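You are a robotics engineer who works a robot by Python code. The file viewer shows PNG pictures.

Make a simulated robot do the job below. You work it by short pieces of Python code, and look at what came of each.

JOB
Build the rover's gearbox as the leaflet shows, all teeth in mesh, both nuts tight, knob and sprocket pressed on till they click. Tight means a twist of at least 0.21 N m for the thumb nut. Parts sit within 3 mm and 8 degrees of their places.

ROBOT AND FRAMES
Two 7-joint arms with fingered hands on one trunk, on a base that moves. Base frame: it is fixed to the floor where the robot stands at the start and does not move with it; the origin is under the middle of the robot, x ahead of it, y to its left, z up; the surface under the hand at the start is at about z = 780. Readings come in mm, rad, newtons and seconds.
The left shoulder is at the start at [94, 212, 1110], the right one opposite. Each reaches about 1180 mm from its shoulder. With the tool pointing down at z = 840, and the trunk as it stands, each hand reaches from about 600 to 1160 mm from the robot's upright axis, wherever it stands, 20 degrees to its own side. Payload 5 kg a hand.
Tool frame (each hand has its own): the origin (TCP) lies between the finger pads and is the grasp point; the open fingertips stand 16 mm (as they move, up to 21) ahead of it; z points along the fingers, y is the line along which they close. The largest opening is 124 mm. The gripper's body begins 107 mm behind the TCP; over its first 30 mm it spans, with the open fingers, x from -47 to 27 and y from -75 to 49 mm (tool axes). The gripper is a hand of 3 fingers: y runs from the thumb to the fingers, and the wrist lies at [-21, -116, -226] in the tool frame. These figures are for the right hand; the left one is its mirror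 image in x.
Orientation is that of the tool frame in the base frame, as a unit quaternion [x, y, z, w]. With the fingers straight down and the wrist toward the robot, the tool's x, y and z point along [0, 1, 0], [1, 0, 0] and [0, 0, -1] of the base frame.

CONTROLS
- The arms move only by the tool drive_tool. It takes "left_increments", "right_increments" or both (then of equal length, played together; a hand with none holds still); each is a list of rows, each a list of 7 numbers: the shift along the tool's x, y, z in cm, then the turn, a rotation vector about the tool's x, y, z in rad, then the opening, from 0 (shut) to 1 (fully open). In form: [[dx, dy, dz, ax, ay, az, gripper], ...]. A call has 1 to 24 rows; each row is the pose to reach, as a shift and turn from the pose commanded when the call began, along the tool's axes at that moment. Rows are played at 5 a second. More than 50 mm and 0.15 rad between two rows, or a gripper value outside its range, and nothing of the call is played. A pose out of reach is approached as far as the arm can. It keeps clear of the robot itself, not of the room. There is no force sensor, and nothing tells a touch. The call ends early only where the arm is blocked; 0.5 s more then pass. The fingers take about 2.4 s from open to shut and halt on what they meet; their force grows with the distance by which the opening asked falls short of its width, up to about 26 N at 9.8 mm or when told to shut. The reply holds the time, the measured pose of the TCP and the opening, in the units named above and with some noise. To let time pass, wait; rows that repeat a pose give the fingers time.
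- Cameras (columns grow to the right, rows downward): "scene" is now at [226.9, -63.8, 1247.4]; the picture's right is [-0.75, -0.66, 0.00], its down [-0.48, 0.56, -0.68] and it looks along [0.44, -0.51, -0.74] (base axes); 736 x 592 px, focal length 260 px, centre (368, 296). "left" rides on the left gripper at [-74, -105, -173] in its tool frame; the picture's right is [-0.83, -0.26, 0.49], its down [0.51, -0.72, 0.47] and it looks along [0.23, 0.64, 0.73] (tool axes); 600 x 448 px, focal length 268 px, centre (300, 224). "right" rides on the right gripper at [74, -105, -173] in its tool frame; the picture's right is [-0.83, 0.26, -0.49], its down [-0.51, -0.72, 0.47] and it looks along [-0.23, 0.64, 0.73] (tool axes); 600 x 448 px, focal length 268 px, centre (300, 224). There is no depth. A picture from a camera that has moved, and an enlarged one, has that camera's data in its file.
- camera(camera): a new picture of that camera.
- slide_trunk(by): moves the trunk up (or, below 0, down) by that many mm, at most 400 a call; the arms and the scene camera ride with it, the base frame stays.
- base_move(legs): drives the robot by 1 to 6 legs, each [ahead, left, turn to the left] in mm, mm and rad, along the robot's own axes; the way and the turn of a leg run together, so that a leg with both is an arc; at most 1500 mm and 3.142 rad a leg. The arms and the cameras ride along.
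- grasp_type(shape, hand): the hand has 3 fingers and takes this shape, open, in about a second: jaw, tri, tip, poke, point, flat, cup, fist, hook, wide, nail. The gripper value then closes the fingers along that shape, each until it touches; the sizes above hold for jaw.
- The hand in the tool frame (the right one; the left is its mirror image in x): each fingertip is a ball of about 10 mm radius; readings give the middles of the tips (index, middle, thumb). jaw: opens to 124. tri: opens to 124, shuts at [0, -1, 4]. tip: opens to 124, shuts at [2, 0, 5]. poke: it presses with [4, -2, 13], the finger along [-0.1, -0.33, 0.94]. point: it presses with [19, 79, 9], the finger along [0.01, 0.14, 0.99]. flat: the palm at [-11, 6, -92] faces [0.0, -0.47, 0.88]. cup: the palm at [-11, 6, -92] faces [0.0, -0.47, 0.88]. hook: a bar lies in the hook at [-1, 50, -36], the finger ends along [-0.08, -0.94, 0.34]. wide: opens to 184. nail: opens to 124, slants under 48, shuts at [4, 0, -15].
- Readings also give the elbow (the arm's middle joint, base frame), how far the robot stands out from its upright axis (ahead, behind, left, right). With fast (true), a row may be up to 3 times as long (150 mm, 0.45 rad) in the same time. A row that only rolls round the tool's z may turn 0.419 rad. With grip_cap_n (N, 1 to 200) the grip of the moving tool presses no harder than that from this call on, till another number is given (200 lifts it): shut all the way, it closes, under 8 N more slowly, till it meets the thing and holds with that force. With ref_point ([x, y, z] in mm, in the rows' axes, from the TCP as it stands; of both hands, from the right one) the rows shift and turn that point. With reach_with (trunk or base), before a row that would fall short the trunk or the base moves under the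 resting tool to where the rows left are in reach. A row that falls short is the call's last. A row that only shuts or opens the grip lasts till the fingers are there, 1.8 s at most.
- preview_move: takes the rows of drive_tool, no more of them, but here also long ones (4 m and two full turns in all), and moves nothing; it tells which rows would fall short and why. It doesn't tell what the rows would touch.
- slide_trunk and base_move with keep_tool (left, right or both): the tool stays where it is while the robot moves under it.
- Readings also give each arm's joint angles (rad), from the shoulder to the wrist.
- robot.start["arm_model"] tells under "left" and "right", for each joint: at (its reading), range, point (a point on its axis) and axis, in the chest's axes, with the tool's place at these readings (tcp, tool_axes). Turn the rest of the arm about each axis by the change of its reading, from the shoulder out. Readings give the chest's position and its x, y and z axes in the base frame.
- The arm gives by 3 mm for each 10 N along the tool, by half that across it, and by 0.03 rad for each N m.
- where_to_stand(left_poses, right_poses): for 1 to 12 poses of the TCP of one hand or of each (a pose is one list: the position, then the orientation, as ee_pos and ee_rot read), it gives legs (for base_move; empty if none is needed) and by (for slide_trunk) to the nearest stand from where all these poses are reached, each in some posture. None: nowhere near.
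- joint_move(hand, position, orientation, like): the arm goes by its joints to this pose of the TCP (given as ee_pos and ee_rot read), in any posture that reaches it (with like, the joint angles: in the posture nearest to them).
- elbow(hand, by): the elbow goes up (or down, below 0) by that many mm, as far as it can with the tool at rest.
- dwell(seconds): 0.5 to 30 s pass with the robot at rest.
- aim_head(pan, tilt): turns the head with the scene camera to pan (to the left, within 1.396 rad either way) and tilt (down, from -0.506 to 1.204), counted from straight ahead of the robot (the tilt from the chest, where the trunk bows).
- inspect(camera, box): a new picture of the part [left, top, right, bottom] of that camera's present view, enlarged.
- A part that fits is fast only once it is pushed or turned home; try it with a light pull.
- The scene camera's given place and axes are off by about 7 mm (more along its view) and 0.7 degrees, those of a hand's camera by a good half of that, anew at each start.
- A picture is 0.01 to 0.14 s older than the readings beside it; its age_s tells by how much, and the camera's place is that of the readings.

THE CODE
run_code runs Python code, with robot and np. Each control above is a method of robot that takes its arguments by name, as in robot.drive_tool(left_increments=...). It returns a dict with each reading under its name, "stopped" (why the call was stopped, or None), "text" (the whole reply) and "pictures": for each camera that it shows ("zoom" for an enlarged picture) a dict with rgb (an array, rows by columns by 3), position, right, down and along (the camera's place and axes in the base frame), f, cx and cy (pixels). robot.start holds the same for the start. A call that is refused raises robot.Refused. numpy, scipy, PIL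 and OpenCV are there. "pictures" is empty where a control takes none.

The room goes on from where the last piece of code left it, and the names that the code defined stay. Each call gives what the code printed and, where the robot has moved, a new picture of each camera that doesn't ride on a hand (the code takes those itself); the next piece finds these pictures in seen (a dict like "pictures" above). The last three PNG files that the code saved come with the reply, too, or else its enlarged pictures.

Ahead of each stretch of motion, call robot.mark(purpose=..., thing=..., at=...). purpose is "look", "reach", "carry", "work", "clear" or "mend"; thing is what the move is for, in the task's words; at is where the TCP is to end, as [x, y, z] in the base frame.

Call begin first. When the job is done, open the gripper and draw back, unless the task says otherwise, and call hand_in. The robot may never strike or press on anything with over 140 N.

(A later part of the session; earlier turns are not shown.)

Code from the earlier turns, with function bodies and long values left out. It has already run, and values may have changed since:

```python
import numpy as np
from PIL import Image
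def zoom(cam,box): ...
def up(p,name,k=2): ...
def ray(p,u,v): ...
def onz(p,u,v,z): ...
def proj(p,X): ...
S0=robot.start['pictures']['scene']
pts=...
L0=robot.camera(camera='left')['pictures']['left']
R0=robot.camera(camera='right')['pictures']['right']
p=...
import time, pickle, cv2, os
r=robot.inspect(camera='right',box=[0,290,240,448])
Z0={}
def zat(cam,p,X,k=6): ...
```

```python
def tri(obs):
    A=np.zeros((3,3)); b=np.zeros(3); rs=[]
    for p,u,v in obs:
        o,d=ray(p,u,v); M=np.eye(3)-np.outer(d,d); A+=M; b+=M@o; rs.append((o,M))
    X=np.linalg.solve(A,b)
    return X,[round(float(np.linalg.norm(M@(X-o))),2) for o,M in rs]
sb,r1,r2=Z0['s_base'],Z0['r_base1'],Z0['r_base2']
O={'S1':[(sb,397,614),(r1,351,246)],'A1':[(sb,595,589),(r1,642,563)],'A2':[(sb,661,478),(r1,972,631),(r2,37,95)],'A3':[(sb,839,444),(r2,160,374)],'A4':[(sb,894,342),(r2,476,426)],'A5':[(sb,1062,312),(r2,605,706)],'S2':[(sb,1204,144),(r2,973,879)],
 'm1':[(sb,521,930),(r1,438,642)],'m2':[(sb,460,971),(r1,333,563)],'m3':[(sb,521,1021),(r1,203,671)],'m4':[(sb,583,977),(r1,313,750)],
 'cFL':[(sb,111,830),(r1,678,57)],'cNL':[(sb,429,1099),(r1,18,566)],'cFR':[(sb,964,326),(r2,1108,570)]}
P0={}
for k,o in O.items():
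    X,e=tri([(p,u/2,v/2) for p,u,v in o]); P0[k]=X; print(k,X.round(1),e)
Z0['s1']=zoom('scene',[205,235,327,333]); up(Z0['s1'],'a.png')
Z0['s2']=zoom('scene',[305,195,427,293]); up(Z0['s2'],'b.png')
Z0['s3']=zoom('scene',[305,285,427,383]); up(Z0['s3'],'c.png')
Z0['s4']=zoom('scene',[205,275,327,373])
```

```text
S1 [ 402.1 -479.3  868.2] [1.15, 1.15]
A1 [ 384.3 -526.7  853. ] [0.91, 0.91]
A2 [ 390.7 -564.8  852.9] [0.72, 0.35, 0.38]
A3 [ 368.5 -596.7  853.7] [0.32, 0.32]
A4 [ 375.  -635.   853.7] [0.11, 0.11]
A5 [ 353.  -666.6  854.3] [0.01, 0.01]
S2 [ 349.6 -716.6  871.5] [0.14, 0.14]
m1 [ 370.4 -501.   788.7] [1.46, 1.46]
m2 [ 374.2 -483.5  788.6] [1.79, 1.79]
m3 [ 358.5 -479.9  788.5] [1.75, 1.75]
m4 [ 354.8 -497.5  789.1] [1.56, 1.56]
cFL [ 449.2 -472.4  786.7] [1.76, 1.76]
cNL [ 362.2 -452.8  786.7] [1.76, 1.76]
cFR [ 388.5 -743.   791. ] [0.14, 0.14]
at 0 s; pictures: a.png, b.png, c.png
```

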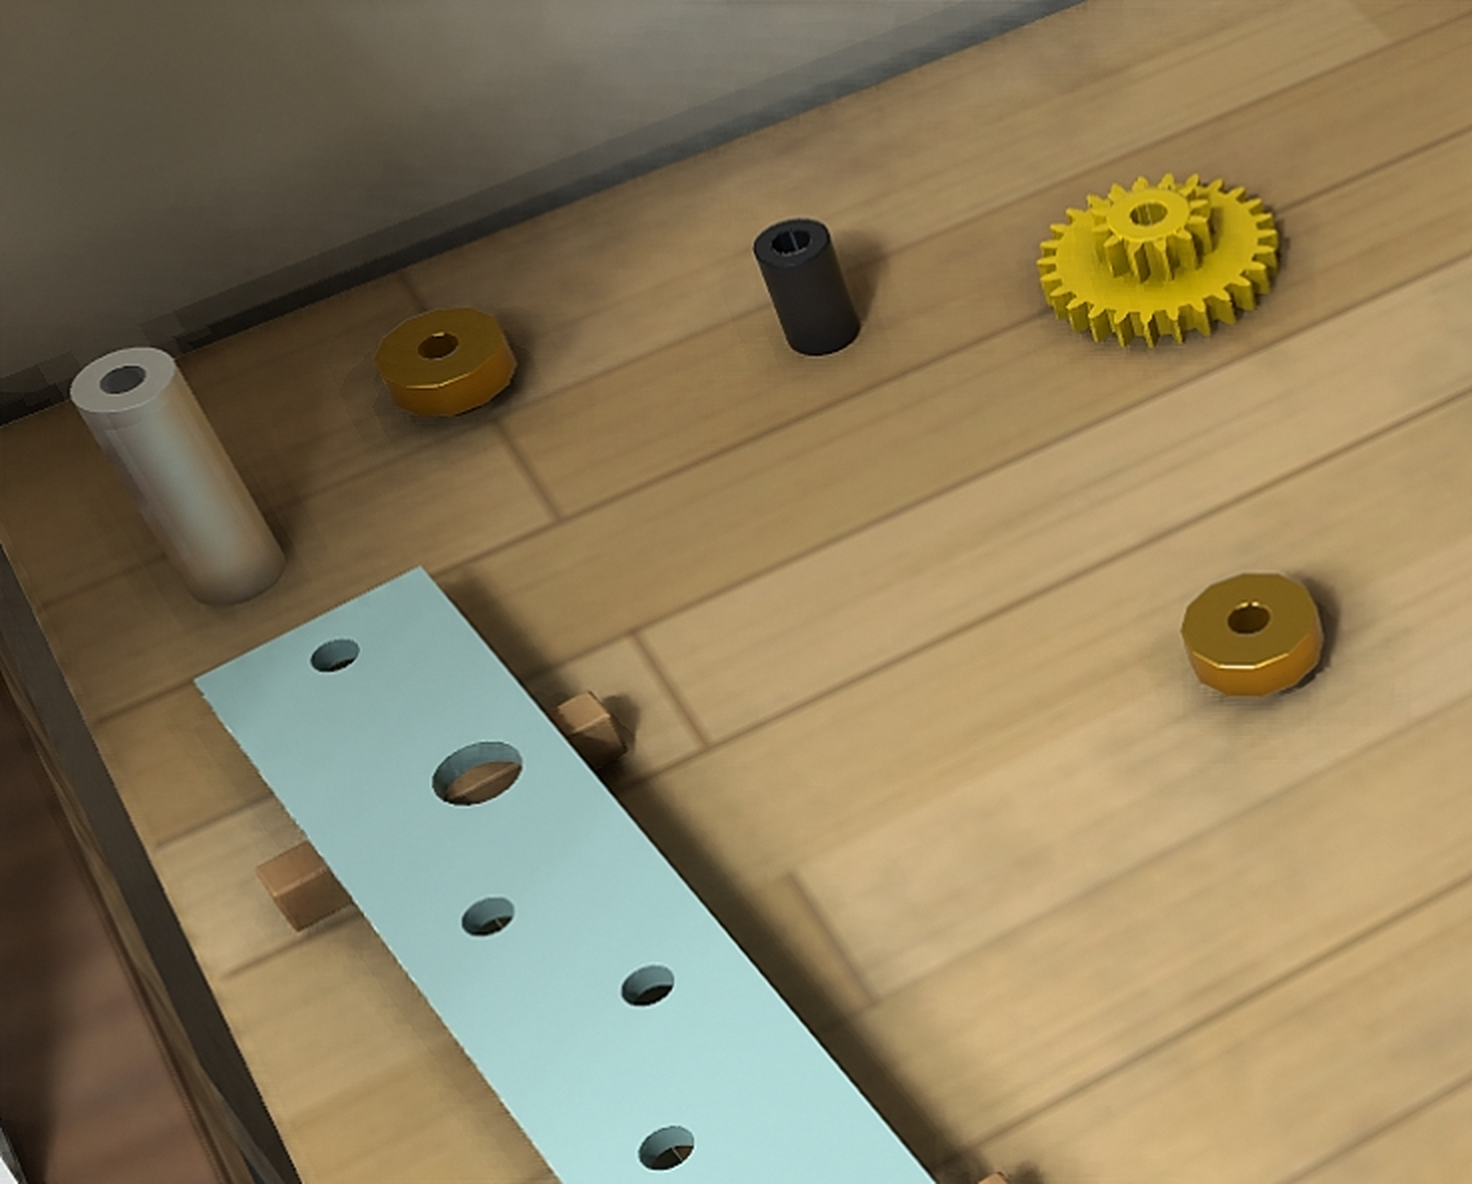

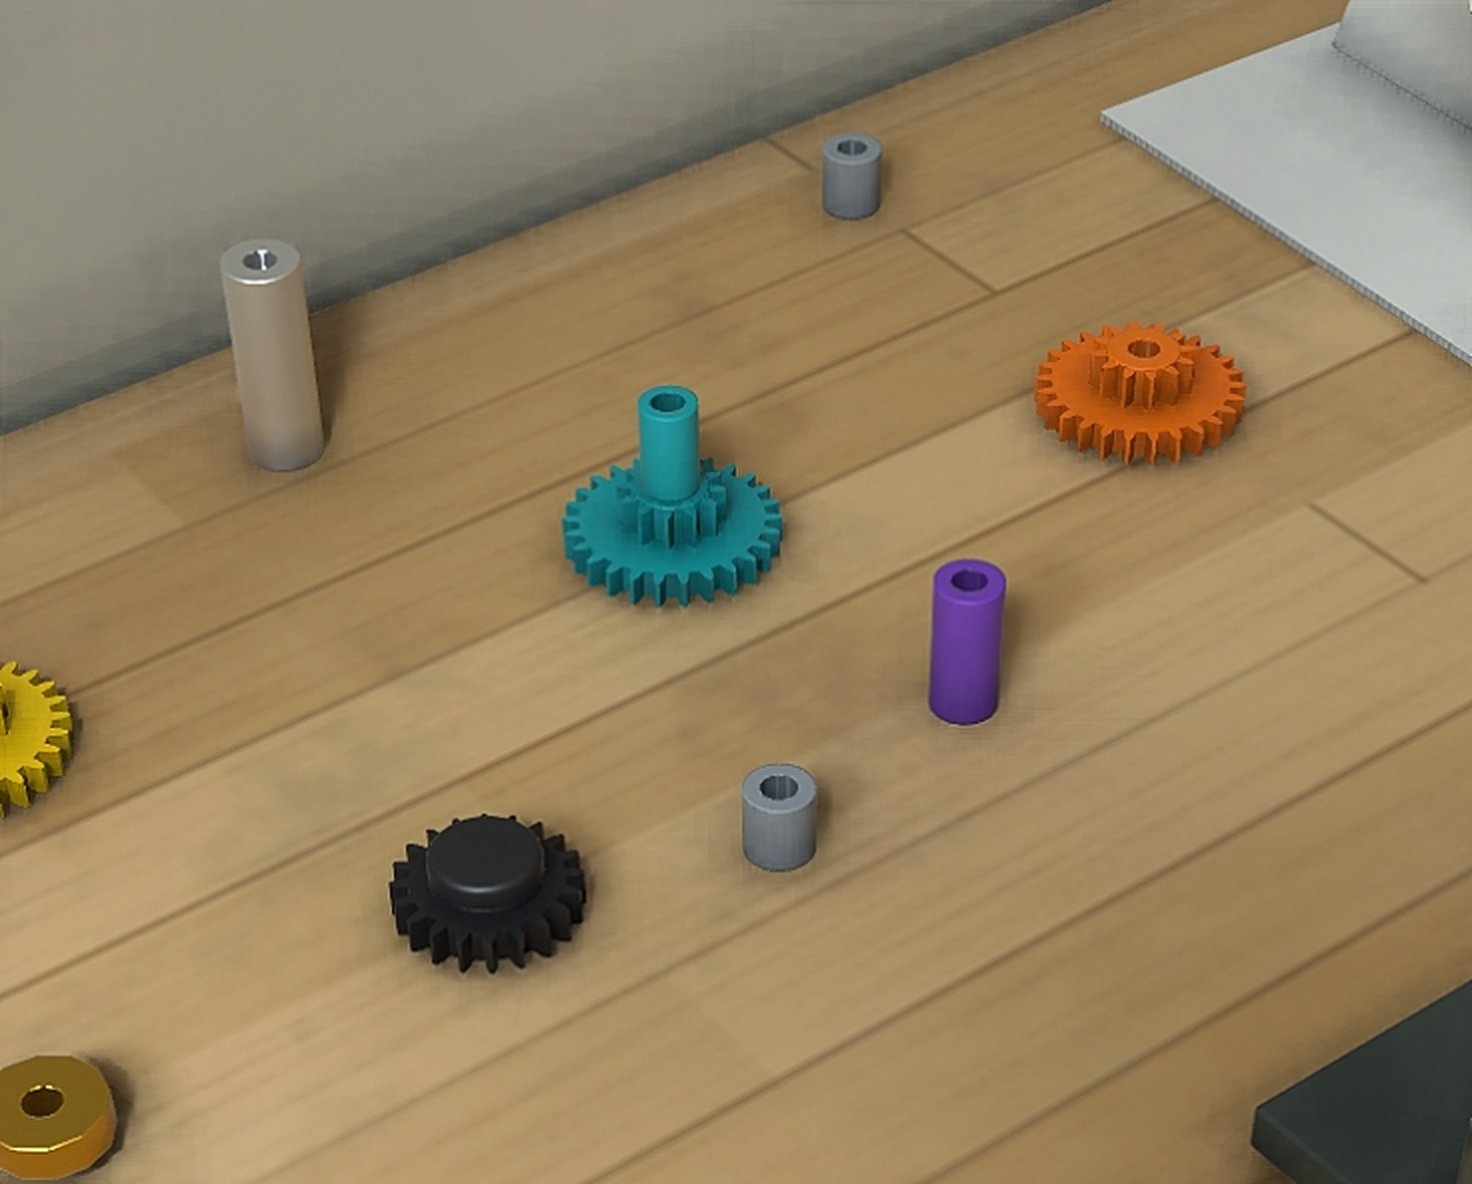

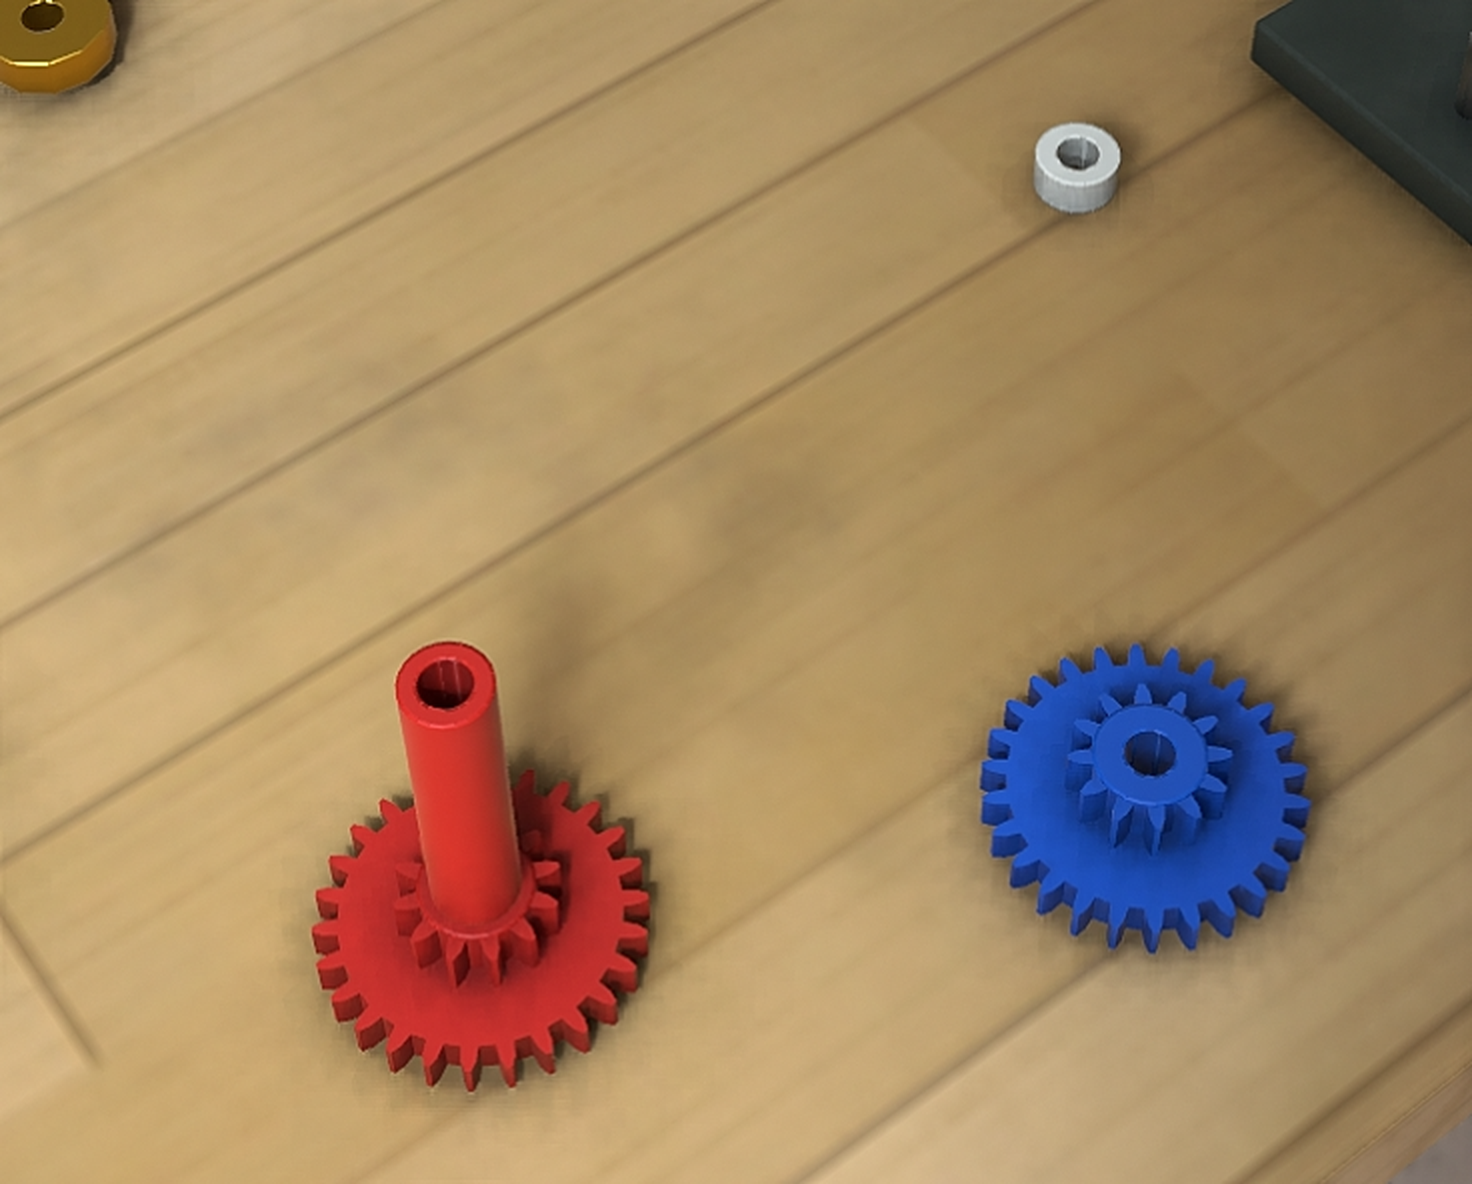

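```python
Z0['r3']=zoom('right',[40,40,200,220]); up(Z0['r3'],'a.png')
Z0['r4']=zoom('right',[125,150,295,290]); up(Z0['r4'],'b.png')
up(Z0['s4'],'c.png')
Z0['r5']=zoom('right',[0,240,100,315])
Z0['r6']=zoom('right',[180,310,280,390])
Z0['l1']=zoom('left',[380,230,600,448])
```

```text
at 0 s; pictures: a.png, b.png, c.png
```

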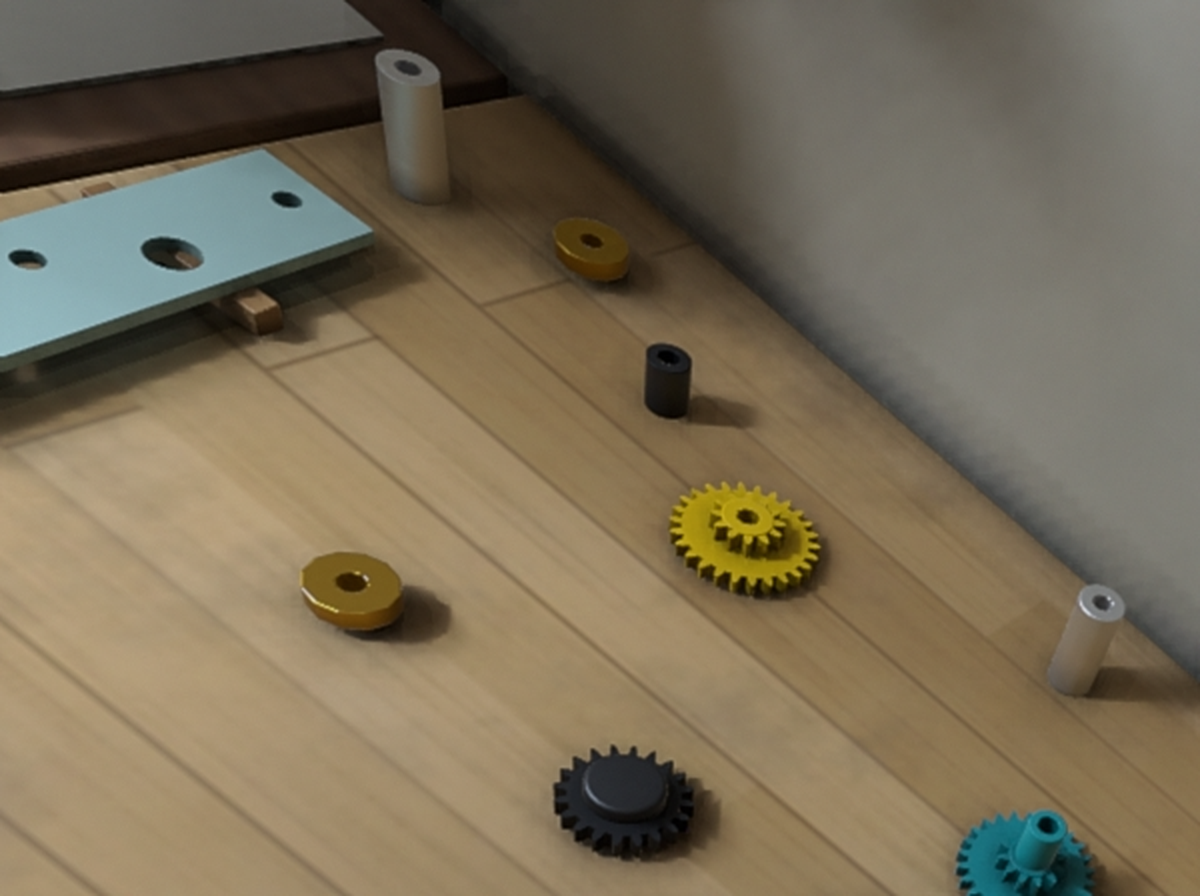

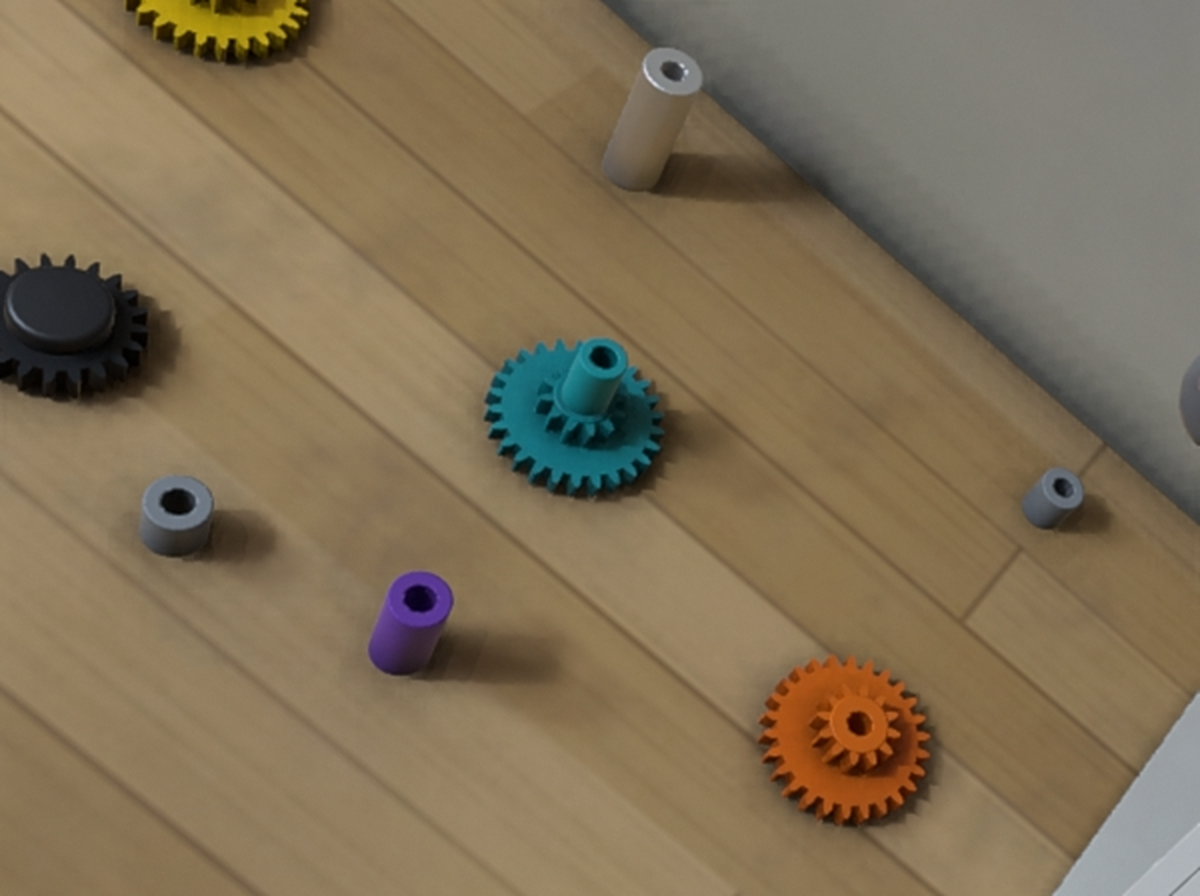

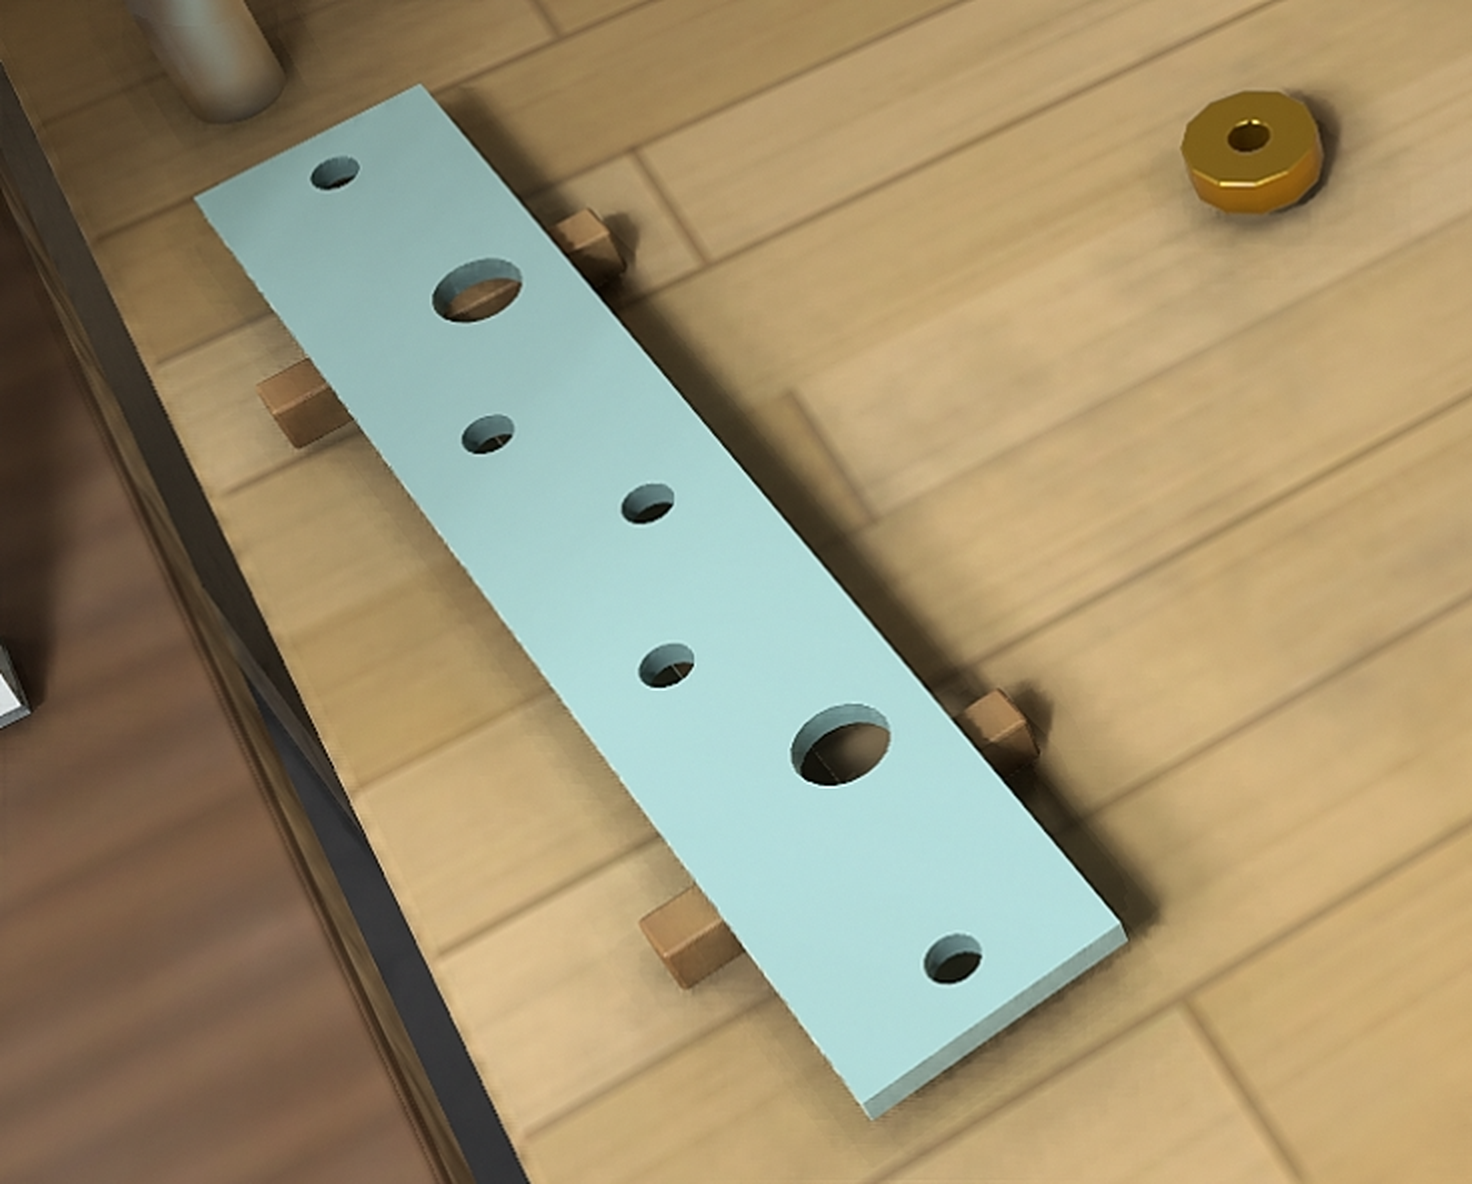

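```python
up(Z0['r5'],'a.png');up(Z0['r6'],'b.png');up(Z0['l1'],'c.png')
```

```text
at 0 s; pictures: a.png, b.png, c.png
```

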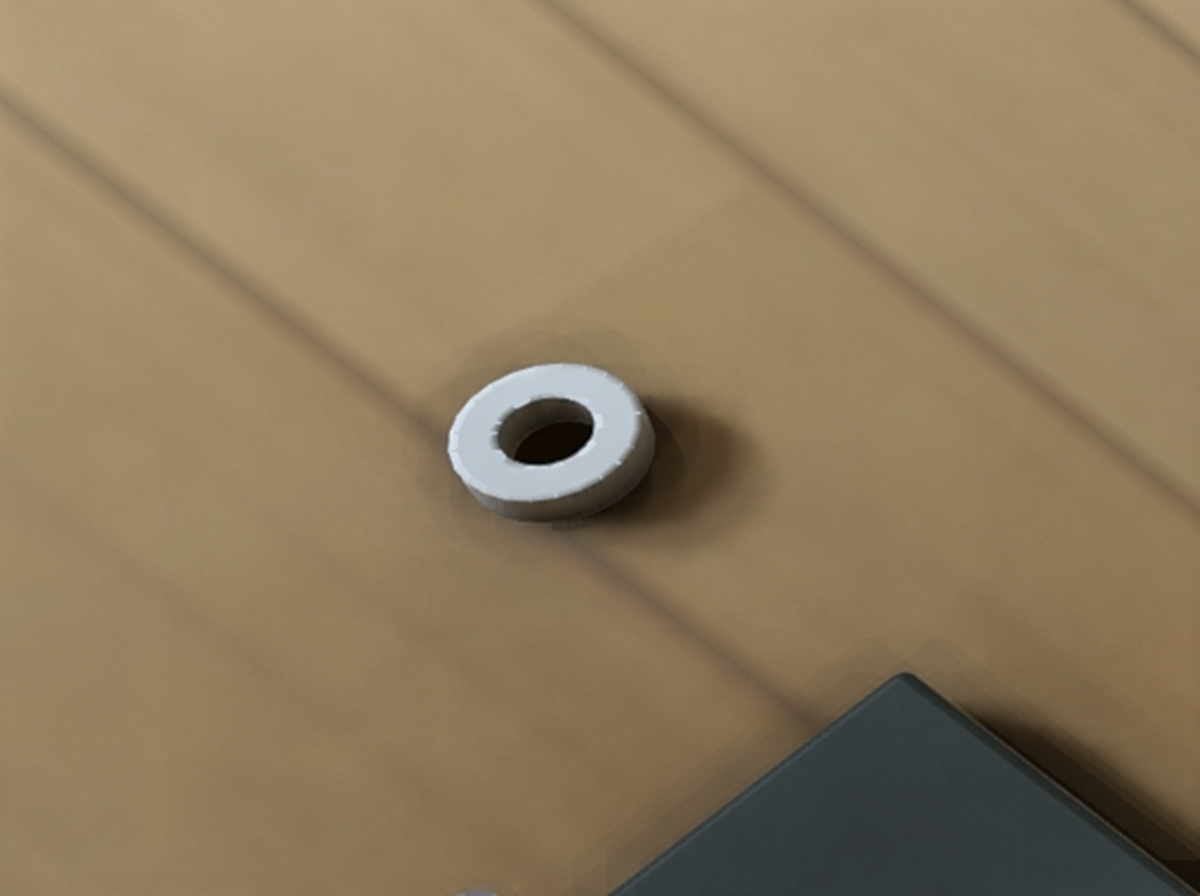

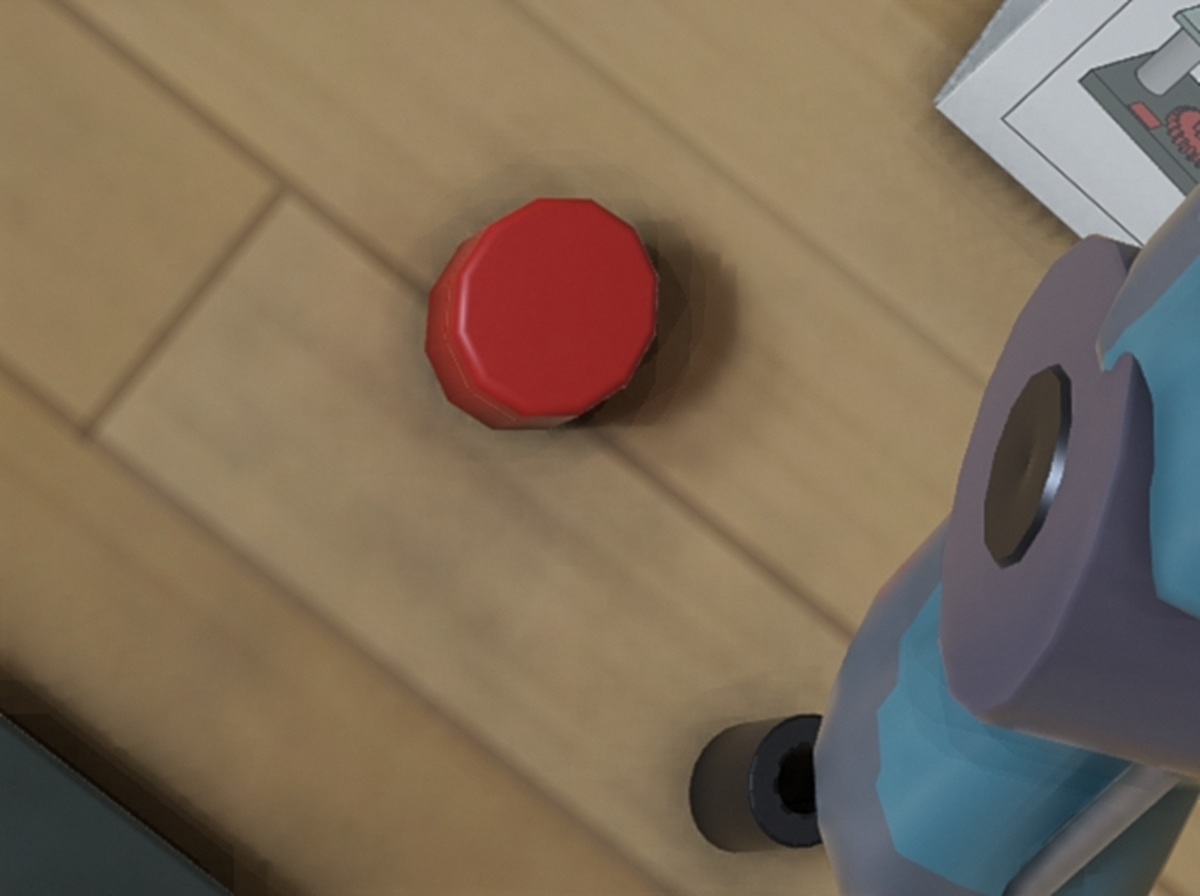

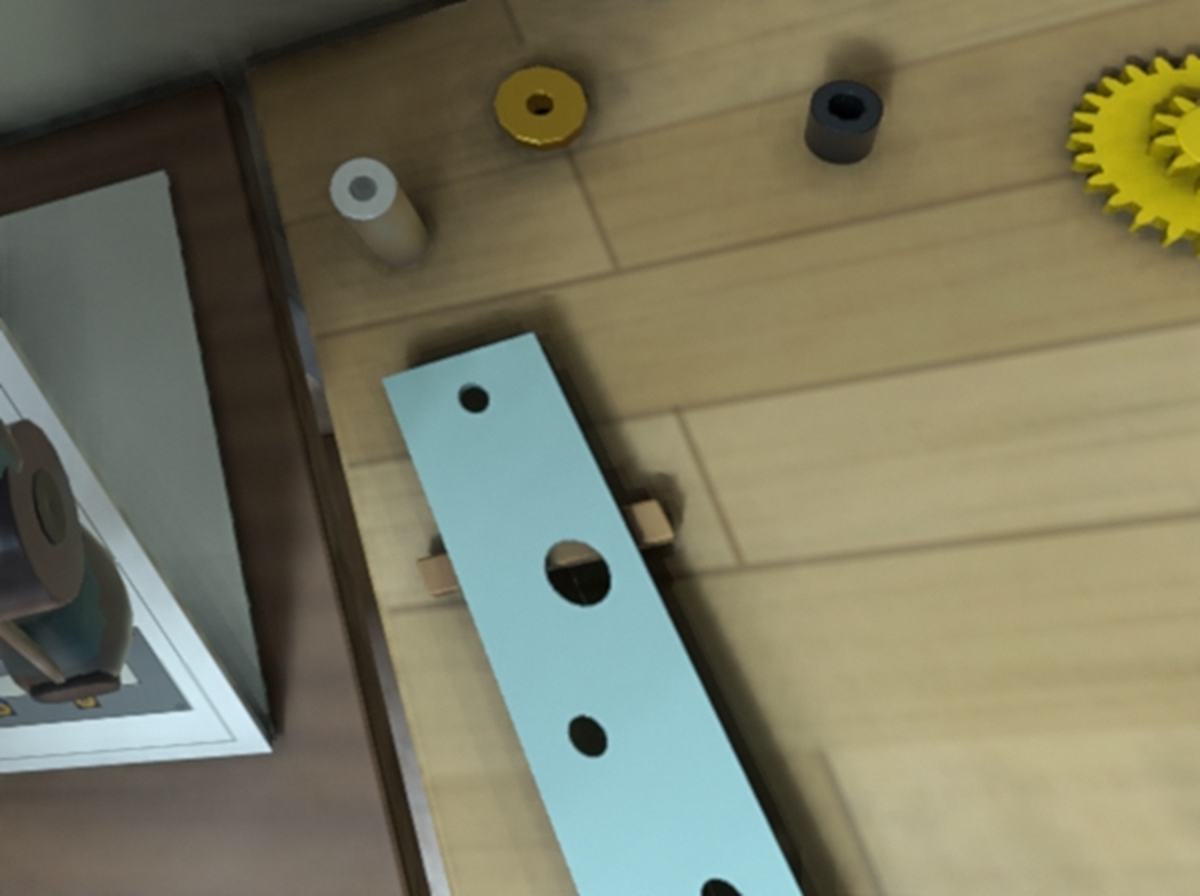

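```python
from scipy.spatial.transform import Rotation as Rot
from scipy.optimize import least_squares
OBS=[]  # (name, cam, viewid, pic, u, v)
def add(name,cam,view,p,u,v,k=2): OBS.append((name,cam,view,{a:b for a,b in p.items() if a!='rgb'},u/k,v/k))
for k,o in O.items():
    for p,u,v in o:
        c='scene' if p is sb else 'right'; add(k,c,c+'0',p,u,v)
D={'s1':{'post2':(123,380),'nut2':(438,346),'black1':(791,241),'yellow':(1148,214),'nut1':(1249,618),'h1':(335,656),'h2':(477,773),'h3':(488,916),'h4':(648,985),'h5':(666,1148),'pc1':(193,680),'pc2':(420,566)},
's2':{'post1':(260,260),'grey2':(852,148),'teal':(668,402),'orange':(1144,348),'purple':(969,580),'grey1':(779,787),'sprocket':(485,853)},
's3':{'w1':(1077,153),'red':(445,683),'blue':(1150,753)},
's4':{'h6':(841,744),'h7':(952,958),'pc3':(1122,921),'pc4':(868,1103)},
's_base':{'knob':(515,253),'black2':(811,180),'w2':(1395,470),'cNR':(1290,517),'leafc':(403,138)},
'r3':{'post2':(408,67),'nut2':(591,241),'black1':(668,358),'yellow':(747,516),'nut1':(351,582),'h1':(287,199),'h2':(172,254),'h3':(28,259),'pc1':(262,149),'pc2':(373,232),'sprocket':(626,783),'post1':(1101,602),'teal':(1048,825)},
'r4':{'post1':(673,71),'grey2':(1063,487),'teal':(602,358),'orange':(858,723),'purple':(420,599),'grey1':(177,501),'sprocket':(60,303)},
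'r5':{'w1':(545,431)},'r6':{'knob':(560,305),'black2':(806,780)},
'l1':{'post2':(363,188),'nut2':(540,104),'black1':(846,106),'h1':(474,398),'h2':(578,573),'h3':(588,736),'pc1':(383,380),'pc2':(534,332)}}
for z,d in D.items():
    c={'s':'scene','r':'right','l':'left'}[z[0]]
    for k,(u,v) in d.items(): add(k,c,c+'0',Z0[z],u,v)
MOUNT={c:np.zeros(6) for c in ('scene','left','right')}
def camRT(p,m=None):
    Rc=np.array([p['right'],p['down'],p['along']],float).T
    U,_,Vt=np.linalg.svd(Rc); Rc=U@Vt
    o=np.array(p['position'],float)
    if m is not None:
        o=o+Rc@m[:3]; Rc=Rc@Rot.from_rotvec(m[3:]).as_matrix()
    return Rc,o
def fix(p,cam,extra=None):
    Rc,o=camRT(p,MOUNT[cam]+(0 if extra is None else extra)); q=dict(p); q.update(position=o,right=Rc[:,0],down=Rc[:,1],along=Rc[:,2]); return q
H0=dict(w1=9,w2=9,grey1=18,grey2=18,black1=27,black2=27,purple=36)
PT={}
def BA(extra=None,nx=0,x0e=None,vs=(0.3,0.001),sig=0.7,verbose=True):
    names=sorted({o[0] for o in OBS}); cams=['scene','left','right']; views=sorted({o[2] for o in OBS})
    for n in names:
        if n not in PT:
            ob=[(fix(o[3],o[1]),o[4],o[5]) for o in OBS if o[0]==n]
            PT[n]=tri(ob)[0] if len({o[2] for o in OBS if o[0]==n})>1 else onz(*ob[0],800)
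    ni={n:i for i,n in enumerate(names)}; vi={n:i for i,n in enumerate(views)}
    RT=[camRT(o[3]) for o in OBS]; Rc=np.array([a for a,b in RT]); oc=np.array([b for a,b in RT])
    ci=np.array([cams.index(o[1]) for o in OBS]); pi=np.array([ni[o[0]] for o in OBS]); vv=np.array([vi[o[2]] for o in OBS])
    f=np.array([o[3]['f'] for o in OBS]); uv=np.array([[o[4]-o[3]['cx'],o[5]-o[3]['cy']] for o in OBS])
    nv=len(views); N=len(names)
    x0=np.r_[np.concatenate([MOUNT[c] for c in cams]),np.zeros(6*nv),np.concatenate([PT[n] for n in names]),np.zeros(nx) if x0e is None else x0e]
    pri=np.array([[5,5,8,.008,.008,.008],[2.5,2.5,4,.005,.005,.005],[2.5,2.5,4,.005,.005,.005]])
    def parts(x): return x[:18].reshape(3,6),x[18:18+6*nv].reshape(nv,6),x[18+6*nv:18+6*nv+3*N].reshape(N,3),x[18+6*nv+3*N:]
    def rep(x):
        M,V,X,E=parts(x); m=M[ci]+V[vv]
        d=np.einsum('nji,nj->ni',Rc,X[pi]-oc)-m[:,:3]
        d=Rot.from_rotvec(-m[:,3:]).apply(d)
        return d[:,:2]/d[:,2:]*f[:,None]-uv
    def res(x):
        M,V,X,E=parts(x)
        r=[(rep(x)/sig).ravel(),(M/pri).ravel(),(V/np.array([vs[0]]*3+[vs[1]]*3)).ravel(),(X[:,2]-810)/300]
        if extra: r.append(np.array(extra({n:X[ni[n]] for n in names},E,dict(zip(cams,M)))))
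        return np.concatenate(r)
    s=least_squares(res,x0,x_scale='jac',loss='soft_l1',f_scale=2.0)
    M,V,X,E=parts(s.x)
    for c,m in zip(cams,M): MOUNT[c]=m.copy()
    for n in names: PT[n]=X[ni[n]].copy()
    global VIEW,COV; VIEW={v:V[vi[v]].copy() for v in views}
    COV=np.linalg.inv(s.jac.T@s.jac); e=np.linalg.norm(rep(s.x),axis=1)
    if verbose:
        print('rms px',np.sqrt((e**2).mean()).round(2),'worst',[(OBS[i][0],OBS[i][2],round(e[i],1)) for i in np.argsort(-e)[:5]])
        sd=np.sqrt(np.diag(COV))
        for i,c in enumerate(cams): print(c,MOUNT[c][:3].round(2),MOUNT[c][3:].round(4),'sd',sd[6*i:6*i+3].round(2),sd[6*i+3:6*i+6].round(4))
    return E
def same(X,l,s=0.1): return [(X[a][2]-X[l[0]][2])/s for a in l[1:] if a in X]
def ex(X,E,M):
    r=same(X,['A1','A2','A3','A4','A5'])+same(X,['S1','S2'])+same(X,['m1','m2','m3','m4'])+same(X,['cFL','cNL','cFR','cNR'],.3)+same(X,['h1','h2','h3','h4','h5','h6','h7','pc1','pc2','pc3','pc4'])
    for l in (['post1','post2'],['nut1','nut2'],['black1','black2'],['grey1','grey2'],['w1','w2'],['yellow','orange','blue']): r+=same(X,l)
    r+=[(X['red'][2]-X['teal'][2]-36)/3,(X['leafc'][2]-X['w1'][2]+9)/1]
    return r
BA(ex)
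np.set_printoptions(suppress=True,linewidth=160)
for n in PT: print(n,PT[n].round(1))
for a,b in zip(['S1','A1','A2','A3','A4','A5'],['A1','A2','A3','A4','A5','S2']): print(a,b,np.linalg.norm((PT[a]-PT[b])[:2]).round(2))
for i in range(1,7): print(np.linalg.norm(PT['h%d'%i]-PT['h%d'%(i+1)]).round(2))
```

```text
rms px 0.34 worst [('S2', 'scene0', np.float64(0.9)), ('cNL', 'scene0', np.float64(0.8)), ('A1', 'scene0', np.float64(0.7)), ('knob', 'scene0', np.float64(0.7)), ('A5', 'scene0', np.float64(0.6))]
scene [-0.79 -6.43 -4.84] [-0.0048  0.0007  0.015 ] sd [2.64 3.45 3.47] [0.002  0.0026 0.0027]
left [1.13 2.3  5.9 ] [-0.0026 -0.0003  0.0009] sd [2.3  2.29 3.8 ] [0.0045 0.0045 0.0036]
right [ 0.98 -0.7  -3.2 ] [-0.0033 -0.0013 -0.0043] sd [2.29 2.23 3.14] [0.0025 0.0025 0.0028]
A1 [ 381.8 -527.2  854.9]
A2 [ 387.9 -565.4  854.9]
A3 [ 365.7 -597.5  854.9]
A4 [ 372.1 -636.   854.8]
A5 [ 349.8 -668.   854.8]
S1 [ 399.8 -479.8  871.1]
S2 [ 346.3 -718.7  871.1]
black1 [ 801.8 -317.9  803.1]
black2 [ 435.  -758.   803.1]
blue [ 361.5 -314.8  794.6]
cFL [ 447.2 -472.8  789. ]
cFR [ 385.4 -745.8  789.1]
cNL [ 360.1 -453.1  788.7]
cNR [ 298.6 -726.   789. ]
grey1 [ 585.1 -483.1  794.3]
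grey2 [ 751.1 -712.3  794.3]
h1 [ 773.2 -183.1  794.1]
h2 [ 722.  -184.1  794.1]
h3 [ 688.2 -165.3  794.1]
h4 [ 650.5 -175.3  794.1]
h5 [ 616.4 -156.2  794.1]
h6 [ 578.7 -166.3  794.1]
h7 [ 529.7 -152.8  794.1]
knob [ 481.3 -698.5  792.7]
leafc [ 539.8 -748.5  775.8]
m1 [ 368.1 -501.4  790.1]
m2 [ 372.1 -483.9  790.2]
m3 [ 356.4 -480.3  790.1]
m4 [ 352.6 -497.9  790.2]
nut1 [ 640.8 -312.3  790.4]
nut2 [ 848.5 -251.3  790.4]
orange [ 625.8 -680.9  794.6]
pc1 [ 789.  -160.9  794.1]
pc2 [ 783.2 -208.7  794.1]
pc3 [ 513.6 -175.4  794.1]
pc4 [ 518.9 -128.   794.1]
post1 [ 788.  -521.2  832.4]
post2 [ 833.2 -187.2  832.3]
purple [ 584.9 -552.1  812.2]
red [ 431.3 -224.5  854.5]
sprocket [ 621.5 -424.9  793.5]
teal [ 681.2 -555.2  818.5]
w1 [ 456.1 -423.2  784.8]
w2 [ 287.  -764.1  784.8]
yellow [ 756.6 -382.6  794.6]
S1 A1 50.74
A1 A2 38.72
A2 A3 38.99
A3 A4 39.06
A4 A5 38.94
A5 S2 50.85
51.17
38.7
39.01
39.08
39.07
50.79
at 0 s; pictures: none, as the robot has not moved
```

```python
Z0['l2']=zoom('left',[320,220,420,295]); up(Z0['l2'],'a.png')
Z0['s5']=zoom('scene',[420,0,620,160]); up(Z0['s5'],'b.png')
Z0['s6']=zoom('scene',[0,40,250,290]); up(Z0['s6'],'c.png')
s1,s2=fix(Z0['s1'],'scene'),fix(Z0['s2'],'scene')
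for p,u,v in [(s1,0,428),(s1,395,270),(s1,1085,0),(s2,0,440),(s2,760,138),(s2,1110,0)]:
    X=onz(p,u/2,v/2,776); print(X.round(1))
print(onz(fix(Z0['l1'],'left'),246/2,68/2,776), onz(fix(Z0['r3'],'right'),527/2,95/2,776),onz(fix(Z0['r4'],'right'),1105/2,445/2,776))
```

```text
[ 919.4 -176.9  776. ]
[ 900.7 -265.6  776. ]
[ 860.7 -442.8  776. ]
[ 851.1 -476.   776. ]
[ 796.9 -725.2  776. ]
[ 766.7 -861.   776. ]
[ 924.0458443  -168.73760512  776.        ] [ 921.25966269 -168.9823809   776.        ] [ 795.14029558 -725.63101968  776.        ]
at 0 s; pictures: a.png, b.png, c.png
```

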